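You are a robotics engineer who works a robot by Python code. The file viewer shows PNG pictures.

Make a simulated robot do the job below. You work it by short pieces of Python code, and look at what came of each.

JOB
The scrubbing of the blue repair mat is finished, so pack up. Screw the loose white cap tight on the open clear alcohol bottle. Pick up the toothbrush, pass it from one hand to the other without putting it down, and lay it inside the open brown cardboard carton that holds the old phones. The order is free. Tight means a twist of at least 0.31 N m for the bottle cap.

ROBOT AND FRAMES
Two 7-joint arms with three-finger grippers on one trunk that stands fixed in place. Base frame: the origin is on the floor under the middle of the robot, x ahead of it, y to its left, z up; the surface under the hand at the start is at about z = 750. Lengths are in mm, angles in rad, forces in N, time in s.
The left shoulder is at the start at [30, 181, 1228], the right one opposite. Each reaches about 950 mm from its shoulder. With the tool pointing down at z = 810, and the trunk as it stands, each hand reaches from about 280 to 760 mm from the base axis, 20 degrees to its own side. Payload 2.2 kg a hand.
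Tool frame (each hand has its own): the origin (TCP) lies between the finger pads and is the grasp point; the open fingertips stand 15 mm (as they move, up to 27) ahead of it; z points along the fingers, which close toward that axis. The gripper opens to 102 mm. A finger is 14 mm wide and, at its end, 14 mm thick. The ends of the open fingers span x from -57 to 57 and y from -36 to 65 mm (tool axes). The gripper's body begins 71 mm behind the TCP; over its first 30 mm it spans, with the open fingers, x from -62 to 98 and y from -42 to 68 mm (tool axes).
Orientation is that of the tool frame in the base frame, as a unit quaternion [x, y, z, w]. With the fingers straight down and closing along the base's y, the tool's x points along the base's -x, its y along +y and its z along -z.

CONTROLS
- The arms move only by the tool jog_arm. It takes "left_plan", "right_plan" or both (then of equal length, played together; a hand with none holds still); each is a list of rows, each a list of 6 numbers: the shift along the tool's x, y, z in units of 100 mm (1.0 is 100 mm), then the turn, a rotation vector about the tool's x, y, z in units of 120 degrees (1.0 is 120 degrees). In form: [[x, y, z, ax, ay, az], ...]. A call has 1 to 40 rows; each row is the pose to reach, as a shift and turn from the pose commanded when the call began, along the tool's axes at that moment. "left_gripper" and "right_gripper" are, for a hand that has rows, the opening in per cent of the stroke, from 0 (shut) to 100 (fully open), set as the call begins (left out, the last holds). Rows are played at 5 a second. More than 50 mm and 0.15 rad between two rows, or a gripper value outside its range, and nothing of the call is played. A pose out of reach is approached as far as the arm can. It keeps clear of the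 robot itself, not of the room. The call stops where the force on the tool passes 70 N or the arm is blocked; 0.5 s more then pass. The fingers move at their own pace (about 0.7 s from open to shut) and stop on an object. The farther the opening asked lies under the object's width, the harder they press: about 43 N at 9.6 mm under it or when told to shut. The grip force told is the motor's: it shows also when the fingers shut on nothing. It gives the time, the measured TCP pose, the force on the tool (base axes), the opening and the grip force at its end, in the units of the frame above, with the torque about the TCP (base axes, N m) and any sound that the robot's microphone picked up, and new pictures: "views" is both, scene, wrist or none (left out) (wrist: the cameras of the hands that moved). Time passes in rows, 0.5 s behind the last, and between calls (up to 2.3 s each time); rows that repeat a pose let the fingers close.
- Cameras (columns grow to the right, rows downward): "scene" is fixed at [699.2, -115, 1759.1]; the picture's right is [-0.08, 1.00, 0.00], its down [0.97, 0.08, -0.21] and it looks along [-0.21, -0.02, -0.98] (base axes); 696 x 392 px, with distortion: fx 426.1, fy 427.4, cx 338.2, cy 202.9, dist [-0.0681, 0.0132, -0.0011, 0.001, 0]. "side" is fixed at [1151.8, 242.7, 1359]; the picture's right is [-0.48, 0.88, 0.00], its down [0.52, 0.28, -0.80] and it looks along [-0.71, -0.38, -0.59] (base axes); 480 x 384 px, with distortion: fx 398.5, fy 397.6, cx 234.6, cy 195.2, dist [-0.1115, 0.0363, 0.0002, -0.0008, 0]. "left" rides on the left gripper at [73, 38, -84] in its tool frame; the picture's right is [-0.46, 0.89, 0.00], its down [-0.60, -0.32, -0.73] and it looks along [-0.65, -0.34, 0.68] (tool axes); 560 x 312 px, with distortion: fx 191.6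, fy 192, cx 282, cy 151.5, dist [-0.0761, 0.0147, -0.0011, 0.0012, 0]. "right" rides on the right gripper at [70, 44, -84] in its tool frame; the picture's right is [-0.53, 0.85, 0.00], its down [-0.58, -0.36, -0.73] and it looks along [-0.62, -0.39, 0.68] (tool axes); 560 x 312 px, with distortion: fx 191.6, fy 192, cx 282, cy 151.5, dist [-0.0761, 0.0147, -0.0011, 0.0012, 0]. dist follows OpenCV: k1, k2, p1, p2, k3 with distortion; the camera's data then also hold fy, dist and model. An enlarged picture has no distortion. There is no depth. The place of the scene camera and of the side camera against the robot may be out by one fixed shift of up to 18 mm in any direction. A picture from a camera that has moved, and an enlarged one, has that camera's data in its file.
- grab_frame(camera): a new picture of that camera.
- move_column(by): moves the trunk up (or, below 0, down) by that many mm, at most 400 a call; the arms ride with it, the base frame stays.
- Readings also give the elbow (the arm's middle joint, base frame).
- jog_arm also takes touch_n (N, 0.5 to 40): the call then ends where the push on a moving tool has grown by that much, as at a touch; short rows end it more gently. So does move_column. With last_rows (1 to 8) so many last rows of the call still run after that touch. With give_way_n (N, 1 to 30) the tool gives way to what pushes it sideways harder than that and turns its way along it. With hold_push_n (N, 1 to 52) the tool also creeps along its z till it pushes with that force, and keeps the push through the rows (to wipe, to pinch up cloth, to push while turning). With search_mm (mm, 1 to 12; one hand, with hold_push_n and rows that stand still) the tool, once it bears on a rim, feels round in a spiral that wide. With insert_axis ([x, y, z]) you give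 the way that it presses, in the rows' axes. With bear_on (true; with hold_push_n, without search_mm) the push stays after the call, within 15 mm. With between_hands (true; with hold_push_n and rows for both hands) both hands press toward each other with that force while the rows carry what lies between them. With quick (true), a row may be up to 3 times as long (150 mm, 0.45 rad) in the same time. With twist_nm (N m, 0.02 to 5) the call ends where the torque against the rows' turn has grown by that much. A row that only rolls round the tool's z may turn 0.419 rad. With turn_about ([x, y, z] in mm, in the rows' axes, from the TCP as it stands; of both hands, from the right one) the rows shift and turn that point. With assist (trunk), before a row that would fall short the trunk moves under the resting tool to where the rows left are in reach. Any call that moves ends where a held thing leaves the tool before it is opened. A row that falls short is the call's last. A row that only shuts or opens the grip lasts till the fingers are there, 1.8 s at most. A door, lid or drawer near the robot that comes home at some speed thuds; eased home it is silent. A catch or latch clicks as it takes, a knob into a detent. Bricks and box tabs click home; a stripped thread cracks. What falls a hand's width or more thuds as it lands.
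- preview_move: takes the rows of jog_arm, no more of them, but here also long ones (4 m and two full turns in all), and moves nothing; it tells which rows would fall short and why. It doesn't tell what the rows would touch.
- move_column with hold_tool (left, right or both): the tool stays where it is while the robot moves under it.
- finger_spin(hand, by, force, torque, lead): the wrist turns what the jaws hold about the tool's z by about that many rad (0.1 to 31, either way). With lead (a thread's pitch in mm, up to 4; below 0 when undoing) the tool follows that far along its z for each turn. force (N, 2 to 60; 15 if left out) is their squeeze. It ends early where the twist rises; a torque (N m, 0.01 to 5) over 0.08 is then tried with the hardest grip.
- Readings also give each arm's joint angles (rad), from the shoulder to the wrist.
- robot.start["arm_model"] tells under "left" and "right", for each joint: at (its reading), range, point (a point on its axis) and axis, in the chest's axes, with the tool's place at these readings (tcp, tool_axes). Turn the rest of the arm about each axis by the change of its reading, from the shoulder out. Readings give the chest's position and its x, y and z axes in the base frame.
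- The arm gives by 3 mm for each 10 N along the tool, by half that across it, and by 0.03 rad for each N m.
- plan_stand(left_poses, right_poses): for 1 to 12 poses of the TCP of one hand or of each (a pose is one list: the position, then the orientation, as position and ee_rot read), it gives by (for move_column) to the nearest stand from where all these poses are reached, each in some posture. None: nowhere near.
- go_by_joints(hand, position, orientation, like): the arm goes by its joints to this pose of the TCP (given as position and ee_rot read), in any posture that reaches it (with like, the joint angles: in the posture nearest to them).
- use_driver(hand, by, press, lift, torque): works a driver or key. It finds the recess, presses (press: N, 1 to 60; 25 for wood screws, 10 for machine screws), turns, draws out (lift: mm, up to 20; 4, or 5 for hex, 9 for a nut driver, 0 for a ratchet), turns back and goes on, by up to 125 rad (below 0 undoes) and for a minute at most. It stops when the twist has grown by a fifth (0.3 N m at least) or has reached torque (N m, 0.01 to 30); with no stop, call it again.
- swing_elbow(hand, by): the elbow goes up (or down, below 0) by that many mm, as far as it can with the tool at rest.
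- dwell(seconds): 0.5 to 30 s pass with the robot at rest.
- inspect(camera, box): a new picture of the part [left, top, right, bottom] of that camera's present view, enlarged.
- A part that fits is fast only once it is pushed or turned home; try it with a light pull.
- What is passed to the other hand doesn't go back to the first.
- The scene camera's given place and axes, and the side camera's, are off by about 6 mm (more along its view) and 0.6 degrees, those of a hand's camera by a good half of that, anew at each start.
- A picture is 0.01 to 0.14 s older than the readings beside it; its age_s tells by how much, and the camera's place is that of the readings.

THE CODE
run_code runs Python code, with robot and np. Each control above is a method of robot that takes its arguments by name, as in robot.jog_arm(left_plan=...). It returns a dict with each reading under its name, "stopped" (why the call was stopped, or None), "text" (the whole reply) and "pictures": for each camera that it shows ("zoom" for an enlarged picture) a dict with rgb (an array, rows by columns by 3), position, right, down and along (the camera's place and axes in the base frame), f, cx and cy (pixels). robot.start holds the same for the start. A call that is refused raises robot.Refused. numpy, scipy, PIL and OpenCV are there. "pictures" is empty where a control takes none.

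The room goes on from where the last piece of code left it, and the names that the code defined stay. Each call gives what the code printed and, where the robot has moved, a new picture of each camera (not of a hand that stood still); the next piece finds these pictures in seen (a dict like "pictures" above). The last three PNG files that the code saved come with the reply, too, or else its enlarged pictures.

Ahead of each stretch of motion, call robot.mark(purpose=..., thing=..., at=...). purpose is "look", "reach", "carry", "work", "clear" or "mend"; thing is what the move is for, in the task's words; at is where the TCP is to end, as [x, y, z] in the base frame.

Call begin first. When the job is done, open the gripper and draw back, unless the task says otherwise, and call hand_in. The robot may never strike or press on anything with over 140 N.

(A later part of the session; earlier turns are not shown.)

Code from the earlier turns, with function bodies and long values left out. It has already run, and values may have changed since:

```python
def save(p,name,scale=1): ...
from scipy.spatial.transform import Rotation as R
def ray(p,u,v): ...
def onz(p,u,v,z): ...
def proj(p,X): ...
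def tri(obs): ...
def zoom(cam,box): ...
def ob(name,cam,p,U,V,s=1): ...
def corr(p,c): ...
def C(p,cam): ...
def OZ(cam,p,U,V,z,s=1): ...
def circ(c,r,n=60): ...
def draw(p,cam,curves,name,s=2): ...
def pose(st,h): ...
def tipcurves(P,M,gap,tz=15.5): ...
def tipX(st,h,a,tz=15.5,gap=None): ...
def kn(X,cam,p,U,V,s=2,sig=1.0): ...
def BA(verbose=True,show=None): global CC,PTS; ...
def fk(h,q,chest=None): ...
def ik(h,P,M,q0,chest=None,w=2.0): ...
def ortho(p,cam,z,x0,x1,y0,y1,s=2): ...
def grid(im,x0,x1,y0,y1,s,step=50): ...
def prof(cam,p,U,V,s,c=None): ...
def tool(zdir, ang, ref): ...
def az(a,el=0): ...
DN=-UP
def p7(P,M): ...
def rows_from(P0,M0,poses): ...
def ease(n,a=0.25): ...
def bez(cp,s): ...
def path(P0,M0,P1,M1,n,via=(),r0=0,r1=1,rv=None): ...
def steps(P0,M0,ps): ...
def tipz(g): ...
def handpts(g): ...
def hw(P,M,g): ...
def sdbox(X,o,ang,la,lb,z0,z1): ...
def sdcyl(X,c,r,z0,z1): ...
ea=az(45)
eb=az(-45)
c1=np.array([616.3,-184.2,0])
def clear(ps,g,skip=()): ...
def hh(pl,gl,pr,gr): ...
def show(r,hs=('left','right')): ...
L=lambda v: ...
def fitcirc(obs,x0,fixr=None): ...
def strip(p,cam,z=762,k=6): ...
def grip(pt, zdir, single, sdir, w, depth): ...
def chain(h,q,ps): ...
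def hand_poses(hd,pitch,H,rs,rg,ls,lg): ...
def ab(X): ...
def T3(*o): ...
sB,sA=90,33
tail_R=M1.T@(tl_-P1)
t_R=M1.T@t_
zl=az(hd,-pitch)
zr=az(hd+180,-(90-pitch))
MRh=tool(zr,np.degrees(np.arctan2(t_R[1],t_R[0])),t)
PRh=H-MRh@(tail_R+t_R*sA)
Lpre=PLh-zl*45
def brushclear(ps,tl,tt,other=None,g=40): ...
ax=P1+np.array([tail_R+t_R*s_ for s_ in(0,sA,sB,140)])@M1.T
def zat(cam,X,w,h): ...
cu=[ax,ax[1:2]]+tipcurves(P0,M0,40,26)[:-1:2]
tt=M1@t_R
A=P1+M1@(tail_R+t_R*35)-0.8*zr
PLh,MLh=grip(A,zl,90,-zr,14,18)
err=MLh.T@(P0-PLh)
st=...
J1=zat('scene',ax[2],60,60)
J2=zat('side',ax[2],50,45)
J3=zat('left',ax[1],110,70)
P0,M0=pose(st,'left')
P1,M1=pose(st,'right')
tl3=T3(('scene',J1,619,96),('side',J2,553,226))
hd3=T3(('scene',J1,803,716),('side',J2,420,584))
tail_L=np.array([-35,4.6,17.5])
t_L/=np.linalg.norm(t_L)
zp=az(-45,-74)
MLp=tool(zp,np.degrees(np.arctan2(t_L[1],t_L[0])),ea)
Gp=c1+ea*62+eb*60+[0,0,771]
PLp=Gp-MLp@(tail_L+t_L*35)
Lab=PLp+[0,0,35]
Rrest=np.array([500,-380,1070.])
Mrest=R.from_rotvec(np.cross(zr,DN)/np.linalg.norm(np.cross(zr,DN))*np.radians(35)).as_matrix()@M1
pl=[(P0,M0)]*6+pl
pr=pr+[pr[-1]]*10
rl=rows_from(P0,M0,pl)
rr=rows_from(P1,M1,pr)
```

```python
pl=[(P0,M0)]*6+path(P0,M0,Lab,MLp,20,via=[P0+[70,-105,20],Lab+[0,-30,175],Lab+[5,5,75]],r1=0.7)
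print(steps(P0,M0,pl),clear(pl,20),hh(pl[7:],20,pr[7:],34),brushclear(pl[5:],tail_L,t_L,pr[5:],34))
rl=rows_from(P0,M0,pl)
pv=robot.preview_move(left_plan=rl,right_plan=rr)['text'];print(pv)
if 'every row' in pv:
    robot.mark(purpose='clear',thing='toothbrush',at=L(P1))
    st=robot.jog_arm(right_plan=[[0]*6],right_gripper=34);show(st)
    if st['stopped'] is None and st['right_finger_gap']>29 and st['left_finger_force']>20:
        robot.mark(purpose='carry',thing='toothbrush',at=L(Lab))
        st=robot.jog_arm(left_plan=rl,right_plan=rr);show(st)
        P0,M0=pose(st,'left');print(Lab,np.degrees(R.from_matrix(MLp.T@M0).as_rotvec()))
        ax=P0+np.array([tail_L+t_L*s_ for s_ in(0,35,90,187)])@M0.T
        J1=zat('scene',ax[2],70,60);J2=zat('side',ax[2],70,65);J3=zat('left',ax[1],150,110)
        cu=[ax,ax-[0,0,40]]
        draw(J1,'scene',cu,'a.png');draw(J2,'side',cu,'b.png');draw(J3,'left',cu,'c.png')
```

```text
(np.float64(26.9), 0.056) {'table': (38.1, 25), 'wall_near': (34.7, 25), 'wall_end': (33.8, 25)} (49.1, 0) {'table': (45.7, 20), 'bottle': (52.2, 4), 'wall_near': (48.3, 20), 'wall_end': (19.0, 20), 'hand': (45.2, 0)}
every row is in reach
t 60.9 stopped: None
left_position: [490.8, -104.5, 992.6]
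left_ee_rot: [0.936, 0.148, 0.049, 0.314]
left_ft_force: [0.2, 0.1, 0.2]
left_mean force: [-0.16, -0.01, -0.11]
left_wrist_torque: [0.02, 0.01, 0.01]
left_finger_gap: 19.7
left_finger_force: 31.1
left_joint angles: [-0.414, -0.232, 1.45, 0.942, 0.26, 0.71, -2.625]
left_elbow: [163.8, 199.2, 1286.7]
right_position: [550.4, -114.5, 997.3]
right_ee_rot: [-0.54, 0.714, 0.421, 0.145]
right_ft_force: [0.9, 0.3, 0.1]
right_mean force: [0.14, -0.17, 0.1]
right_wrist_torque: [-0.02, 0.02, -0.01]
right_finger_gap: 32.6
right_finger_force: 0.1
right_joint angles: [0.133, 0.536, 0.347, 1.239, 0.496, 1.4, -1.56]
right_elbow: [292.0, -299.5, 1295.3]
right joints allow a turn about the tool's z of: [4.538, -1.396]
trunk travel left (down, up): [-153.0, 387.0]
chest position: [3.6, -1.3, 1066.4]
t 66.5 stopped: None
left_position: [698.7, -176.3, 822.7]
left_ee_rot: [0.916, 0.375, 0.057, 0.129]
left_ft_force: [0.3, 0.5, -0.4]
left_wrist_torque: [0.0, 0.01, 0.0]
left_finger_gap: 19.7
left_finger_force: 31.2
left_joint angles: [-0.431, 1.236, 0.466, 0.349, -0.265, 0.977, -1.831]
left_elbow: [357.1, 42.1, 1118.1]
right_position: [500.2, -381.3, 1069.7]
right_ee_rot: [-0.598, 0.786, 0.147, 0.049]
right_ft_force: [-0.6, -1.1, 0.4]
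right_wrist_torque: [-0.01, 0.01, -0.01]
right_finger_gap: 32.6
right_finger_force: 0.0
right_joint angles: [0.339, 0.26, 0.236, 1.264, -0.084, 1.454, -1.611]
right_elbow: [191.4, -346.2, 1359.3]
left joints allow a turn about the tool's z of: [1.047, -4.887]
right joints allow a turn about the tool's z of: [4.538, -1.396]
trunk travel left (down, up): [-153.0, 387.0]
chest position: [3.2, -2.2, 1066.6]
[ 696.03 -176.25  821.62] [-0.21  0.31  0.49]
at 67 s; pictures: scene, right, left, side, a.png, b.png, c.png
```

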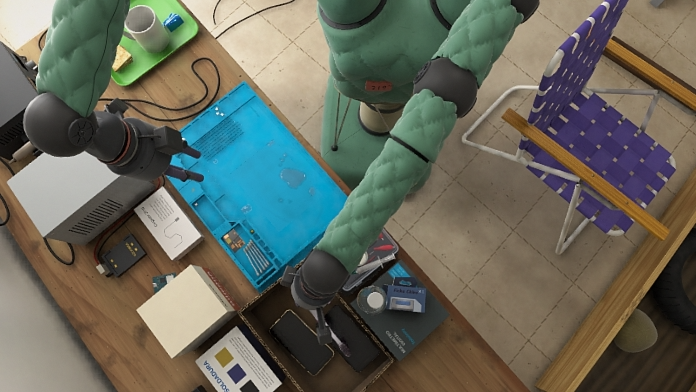

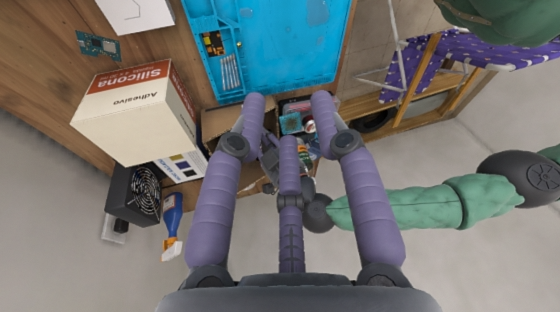

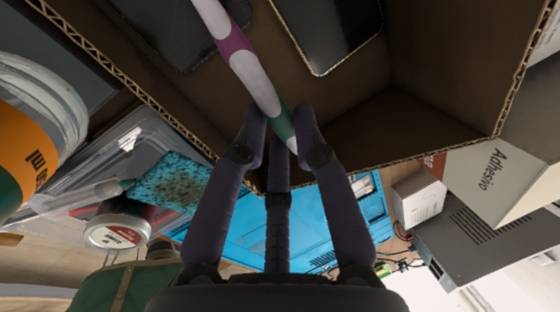

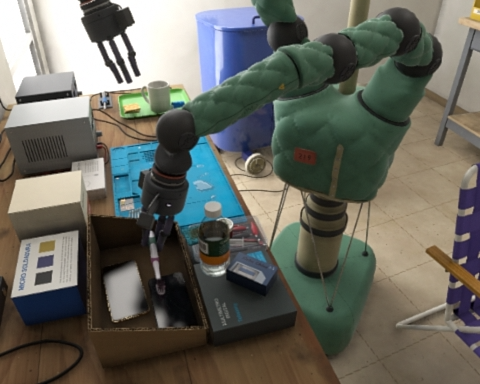

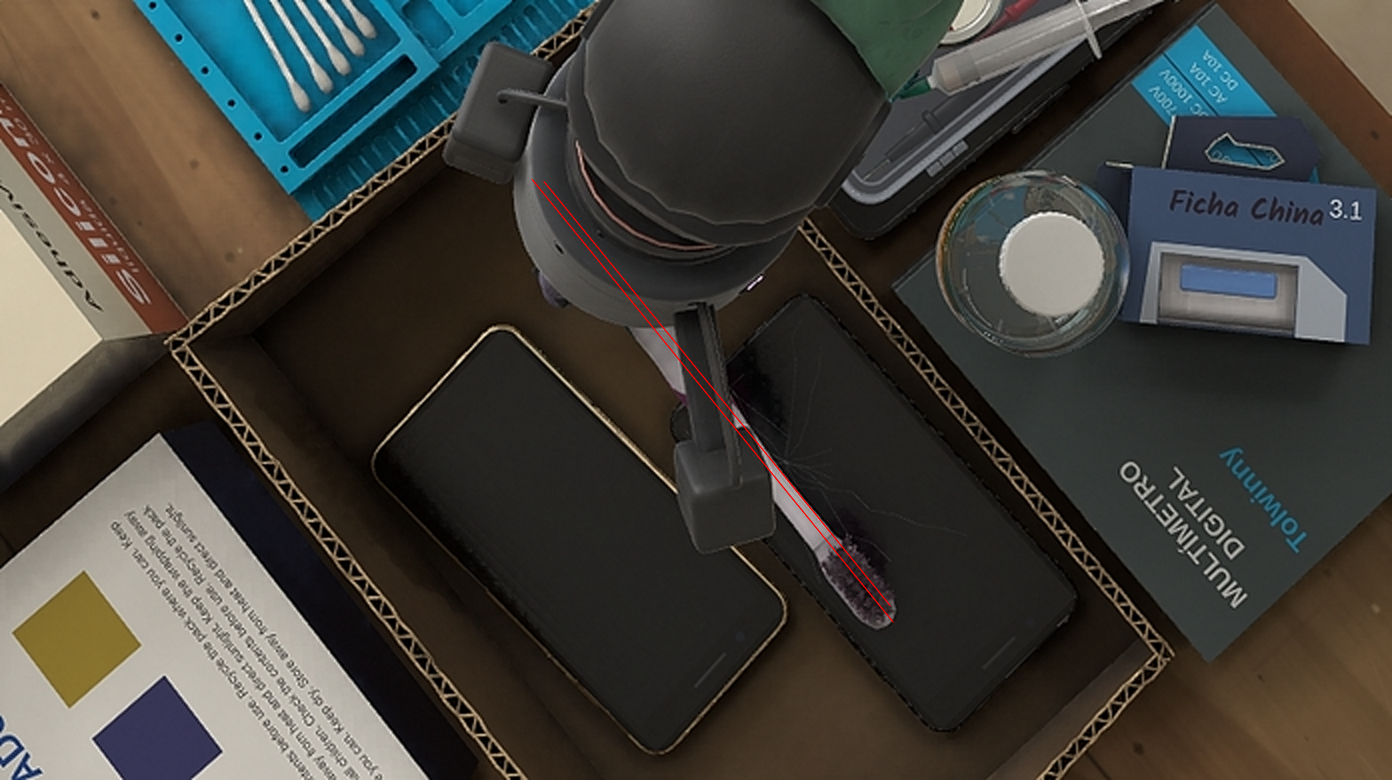

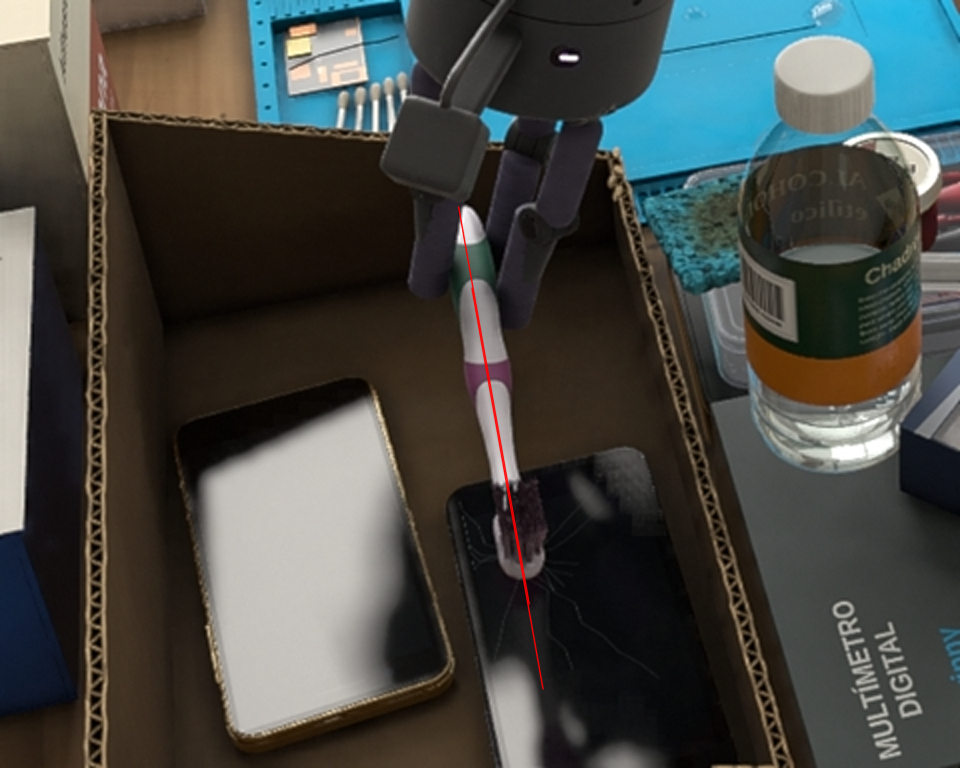

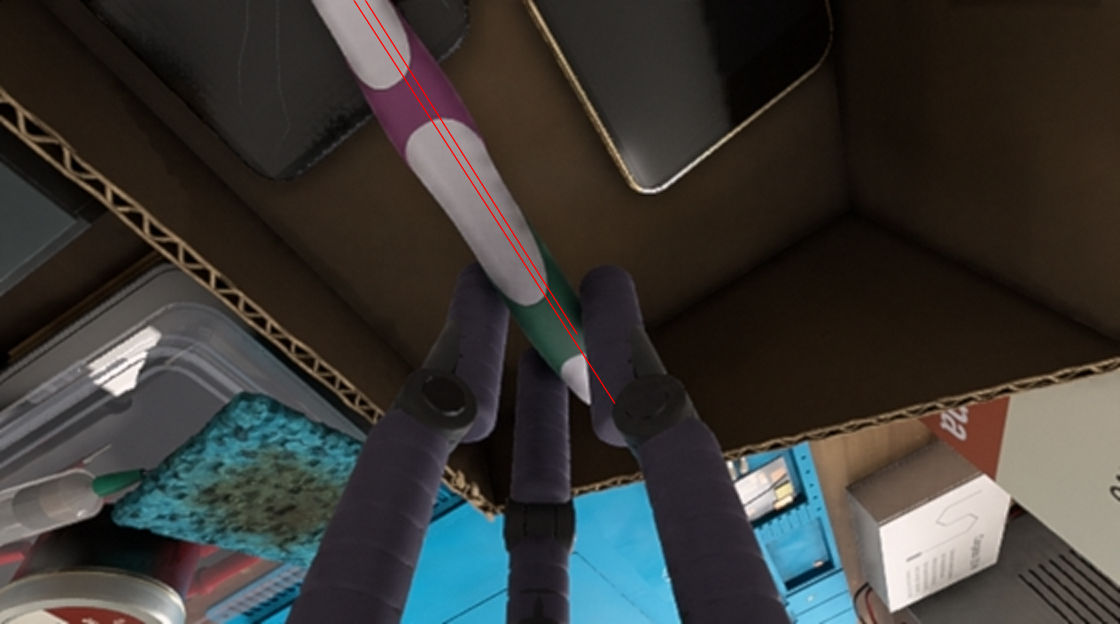

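```python
T=P0+[0,0,-40]
robot.mark(purpose='carry',thing='toothbrush',at=L(T))
st=robot.jog_arm(left_plan=rows_from(P0,M0,[(P0-[0,0,z],M0) for z in(4,9,14,19,24,28,31,33.5,35.5,37,38.5,40)]),touch_n=2.5);show(st,('left',))
J2=zat('side',ax[2]-[0,0,30],60,55);J3=zoom('left',[130,0,430,200]);save(J2,'a.png',2);save(J3,'b.png',2)
```

```text
t 69.8 stopped: None
left_position: [698.9, -176.3, 784.3]
left_ee_rot: [0.916, 0.375, 0.057, 0.129]
left_ft_force: [1.3, 0.0, 1.7]
left_wrist_torque: [0.05, 0.0, -0.01]
left_finger_gap: 19.7
left_finger_force: 31.3
left_joint angles: [-0.414, 1.314, 0.447, 0.333, -0.272, 0.934, -1.836]
left_elbow: [356.9, 38.4, 1095.3]
left joints allow a turn about the tool's z of: [1.047, -4.887]
trunk travel left (down, up): [-153.0, 387.0]
chest position: [3.2, -2.1, 1066.6]
at 70 s; pictures: scene, left, side, a.png, b.png
```

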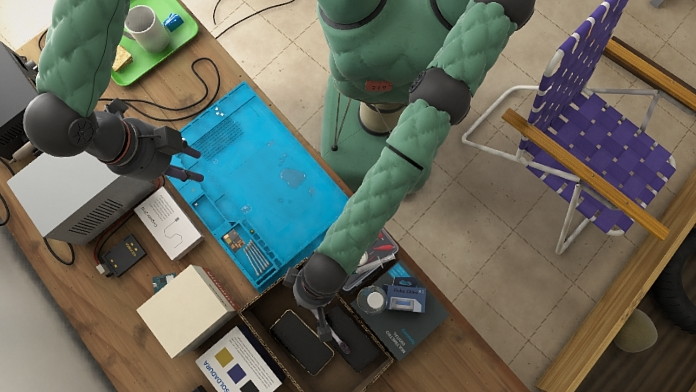

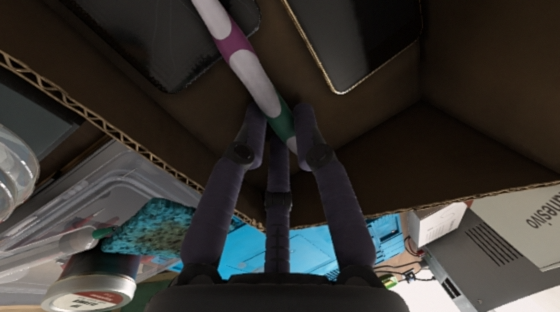

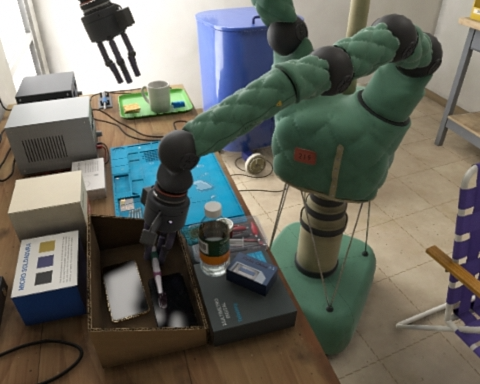

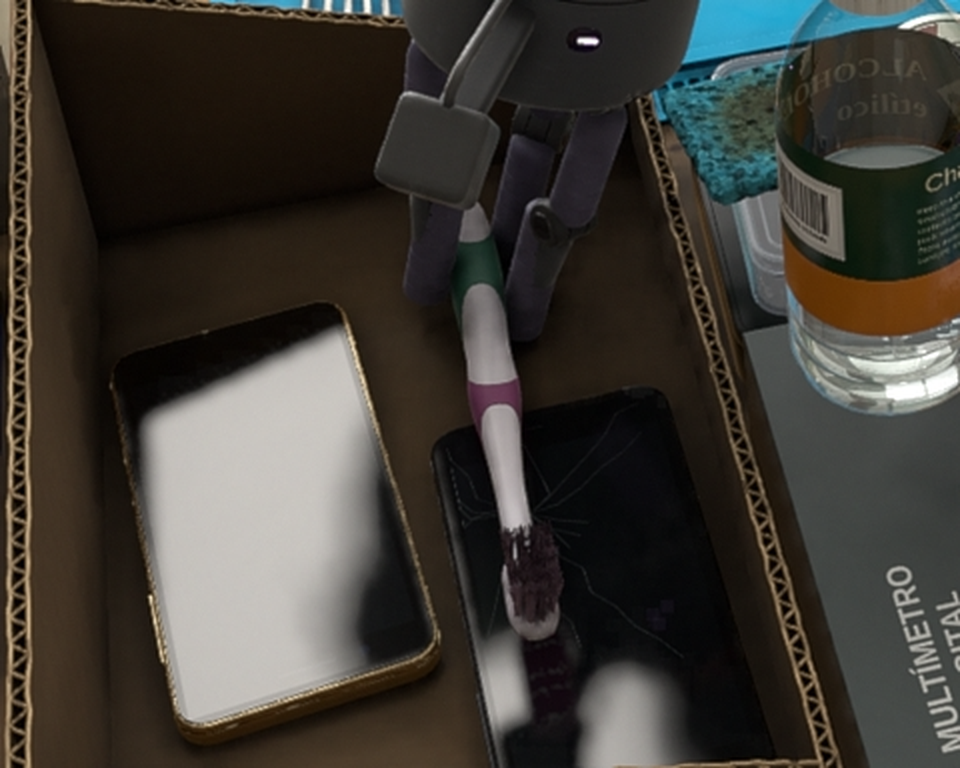

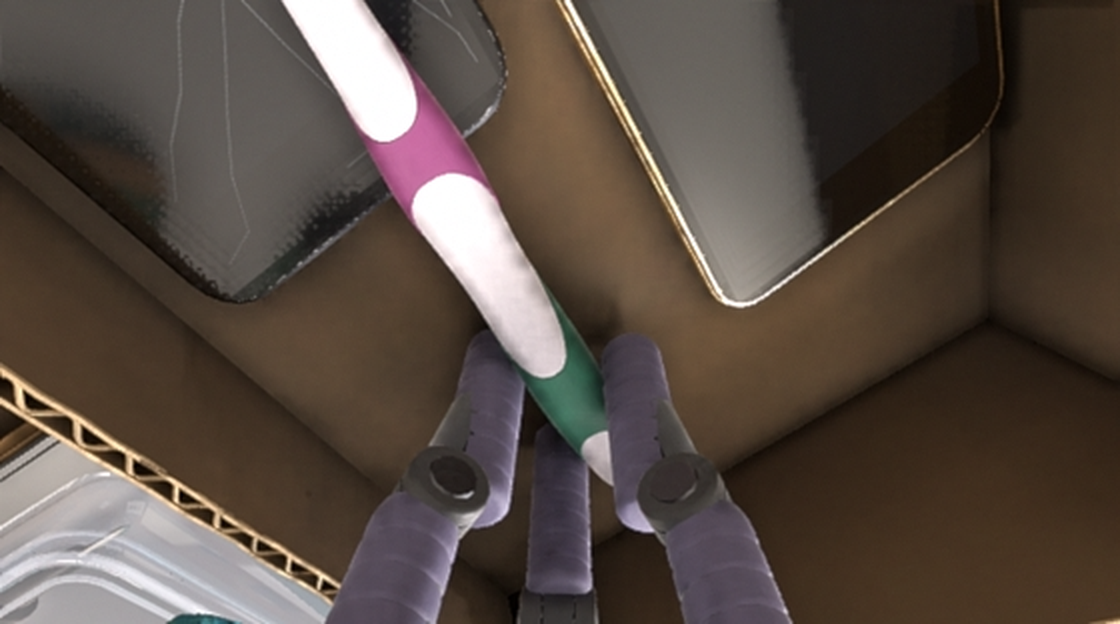

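```python
P0,M0=pose(st,'left')
T=np.array([590,-130,1040.])
robot.mark(purpose='clear',thing='toothbrush',at=L(T))
st=robot.jog_arm(left_plan=rows_from(P0,M0,[(P0+[0,0,2.5],M0)]*2),left_gripper=36);show(st,('left',))
P0,M0=pose(st,'left')
pl=path(P0,M0,T,M0,15,via=[P0-M0[:,2]*40+[0,0,15],P0+[-10,0,190]])
print(steps(P0,M0,pl),clear(pl,36))
if st['stopped'] is None and st['left_finger_gap']>31:
    st=robot.jog_arm(left_plan=rows_from(P0,M0,pl));show(st)
K1=zoom('scene',[205,215,405,392]);K2=zoom('side',[75,185,305,375]);K3=zoom('side',[183,195,250,285])
save(K1,'a.png',2);save(K2,'b.png',2.5);save(K3,'c.png',2)
```

```text
t 71.4 stopped: None
left_position: [698.2, -177.3, 785.9]
left_ee_rot: [0.916, 0.375, 0.057, 0.128]
left_ft_force: [0.4, 0.7, 0.3]
left_wrist_torque: [0.03, -0.03, 0.04]
left_finger_gap: 34.6
left_finger_force: 0.1
left_joint angles: [-0.415, 1.307, 0.45, 0.337, -0.272, 0.935, -1.834]
left_elbow: [357.5, 39.4, 1097.4]
left joints allow a turn about the tool's z of: [1.047, -4.887]
trunk travel left (down, up): [-153.0, 387.0]
chest position: [3.2, -2.2, 1066.6]
(np.float64(29.3), 0.0) {'table': (2.3, 0), 'case': (39.4, 1), 'wall_near': (16.6, 0), 'wall_end': (18.2, 0)}
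t 74.9 stopped: None
left_position: [588.5, -129.9, 1040.6]
left_ee_rot: [0.916, 0.376, 0.057, 0.129]
left_ft_force: [0.4, 0.3, -0.2]
left_wrist_torque: [0.01, 0.01, -0.01]
left_finger_gap: 34.6
left_finger_force: 0.0
left_joint angles: [-0.555, 0.433, 0.806, 0.745, -0.269, 1.072, -1.724]
left_elbow: [257.4, 116.6, 1303.6]
right_position: [500.2, -381.4, 1069.6]
right_ee_rot: [-0.598, 0.786, 0.147, 0.049]
right_ft_force: [0.1, 0.1, -0.4]
right_wrist_torque: [-0.01, 0.0, 0.02]
right_finger_gap: 32.6
right_finger_force: 0.1
right_joint angles: [0.34, 0.264, 0.236, 1.26, -0.084, 1.454, -1.611]
right_elbow: [189.8, -344.9, 1358.4]
left joints allow a turn about the tool's z of: [1.222, -4.712]
trunk travel left (down, up): [-153.0, 387.0]
chest position: [4.0, -2.7, 1066.9]
at 75 s; pictures: scene, left, side, a.png, b.png, c.png
```

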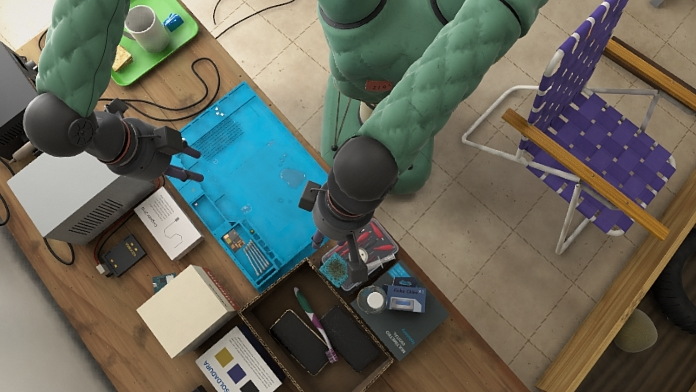

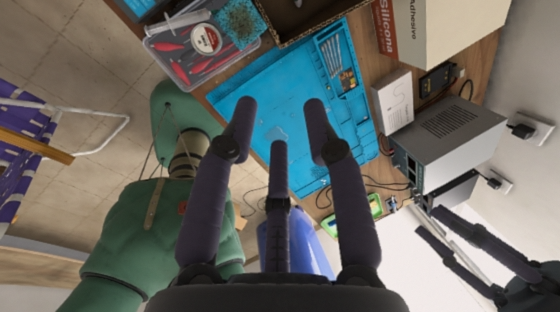

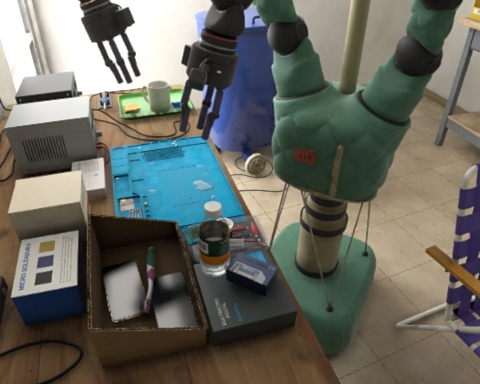

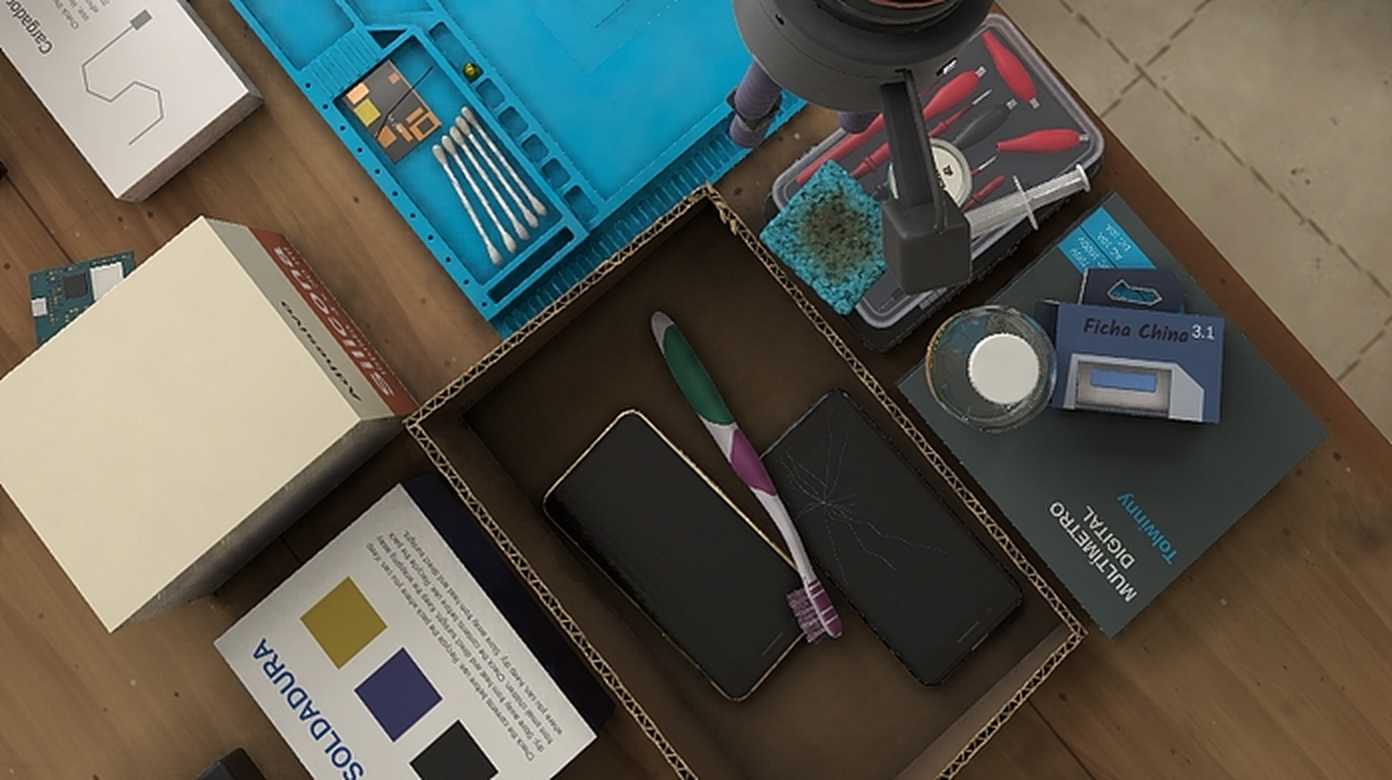

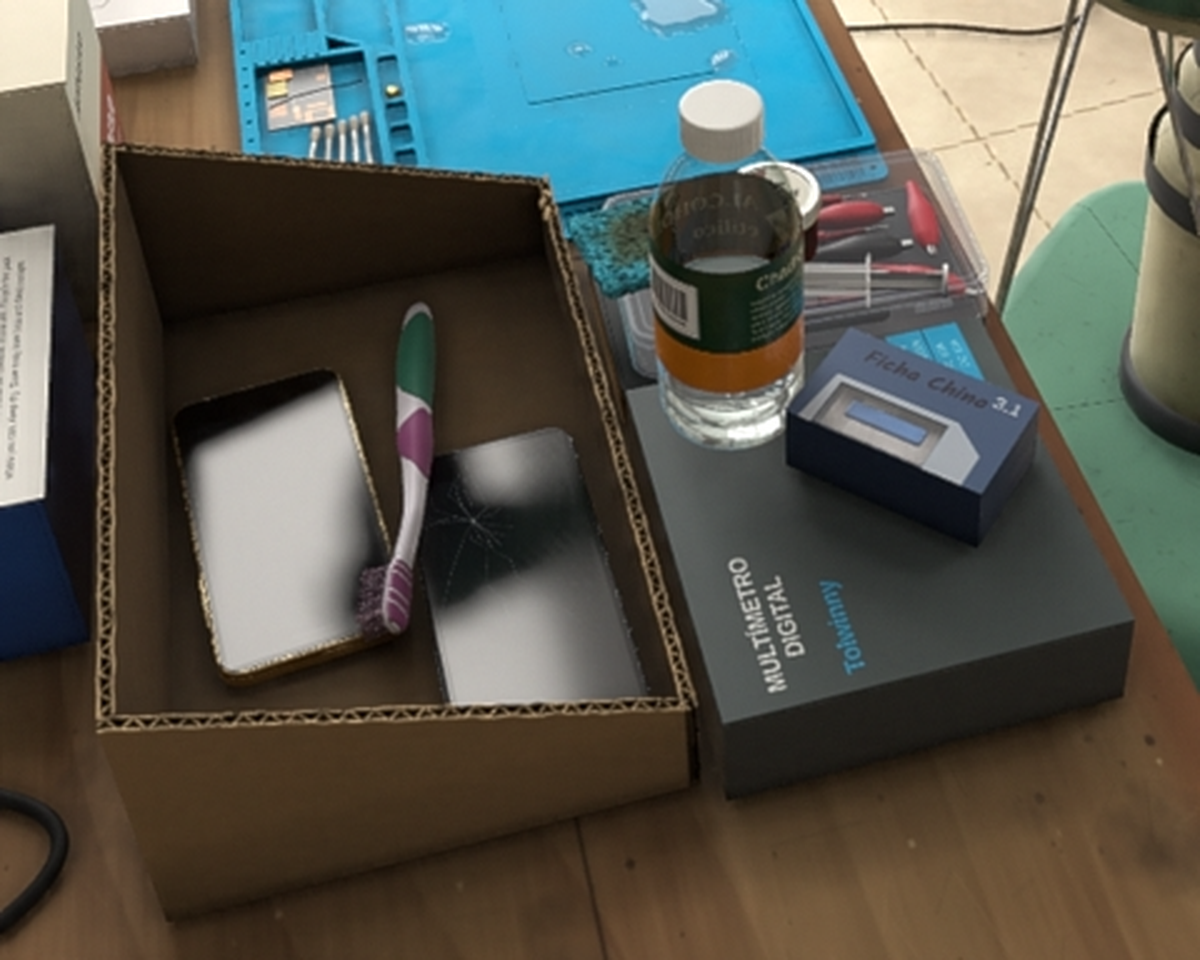

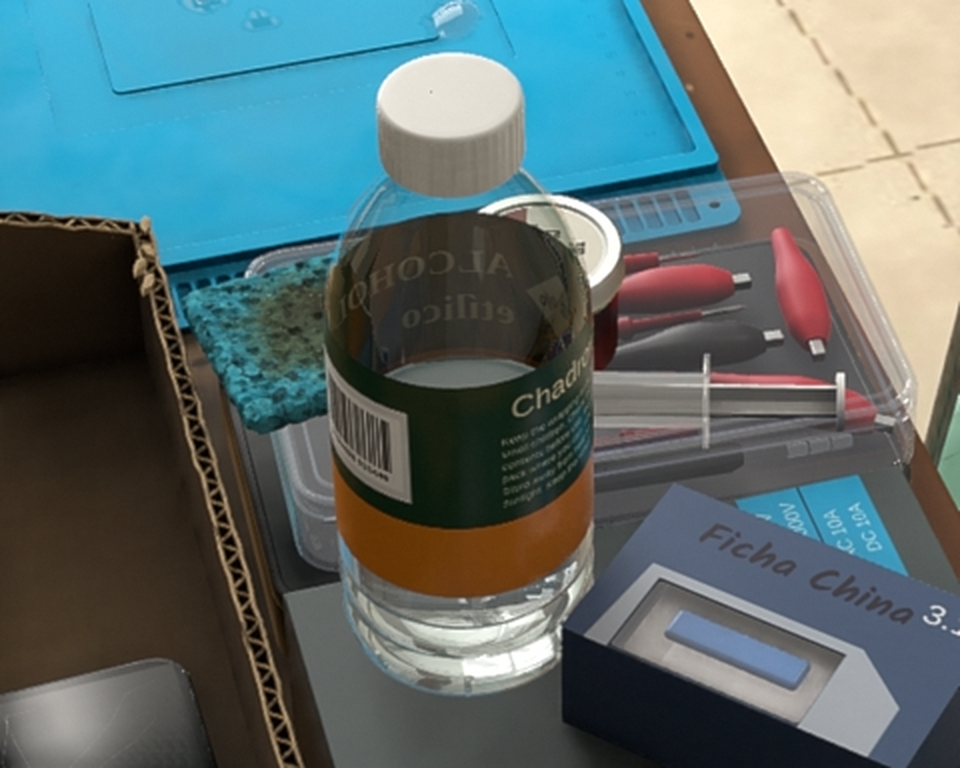

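```python
for nm,a,b in[('tail',(658,316),(420,306)),('head',(836,633),(394,628))]:
    X,e=tri([(C(K1,'scene'),a[0]/2,a[1]/2),(C(K2,'side'),b[0]/2.5,b[1]/2.5)]);print(nm,X,ab(X),e)
K4=zoom('scene',[205,215,405,392]);save(K4,'a.png',2)
```

```text
tail [ 682.47 -208.51  759.92] [30. 64.] [0.050279729281854146, 0.05027972928186796]
head [ 830.65 -103.43  772.58] [209.  94.] [0.7438861500733892, 0.743886150073428]
at 75 s; pictures: a.png
```

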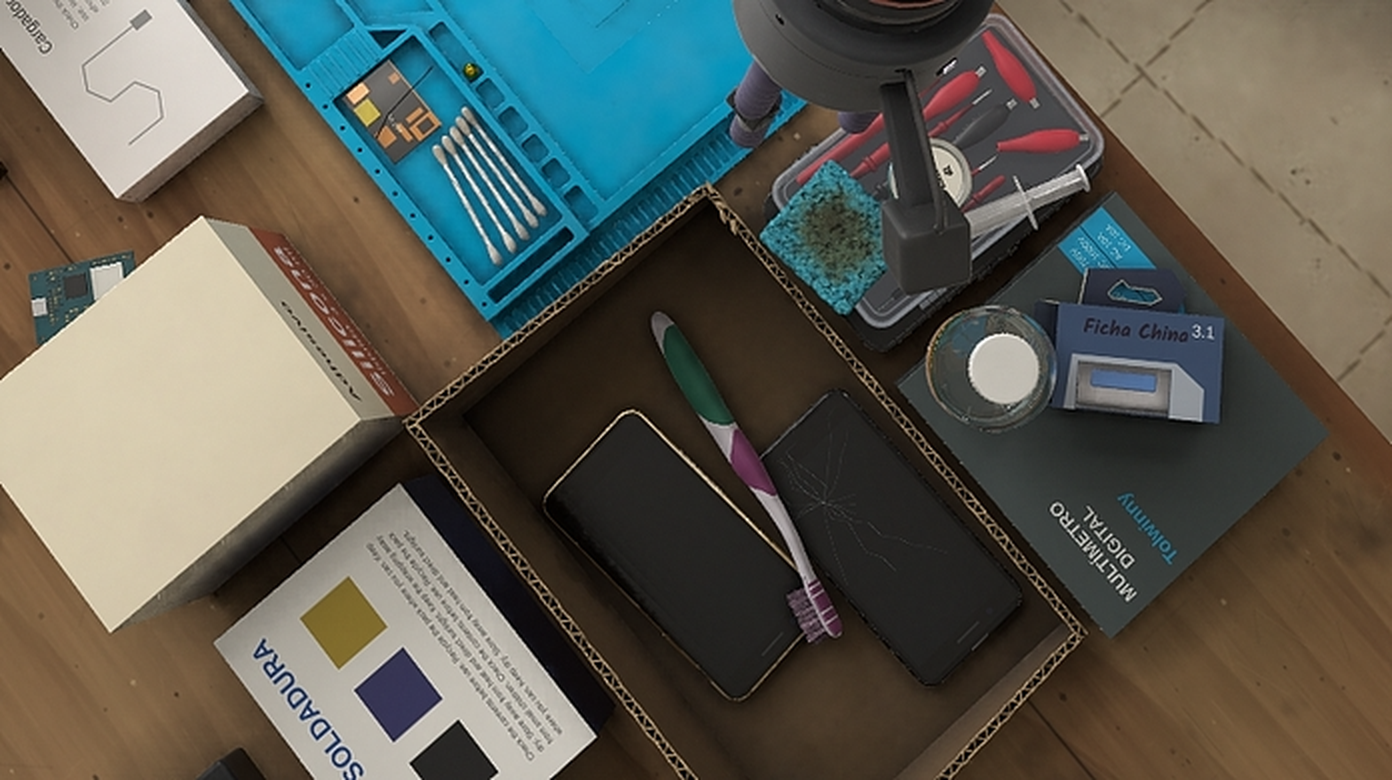

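Request:
hand_in()

```text
Handed in.
```

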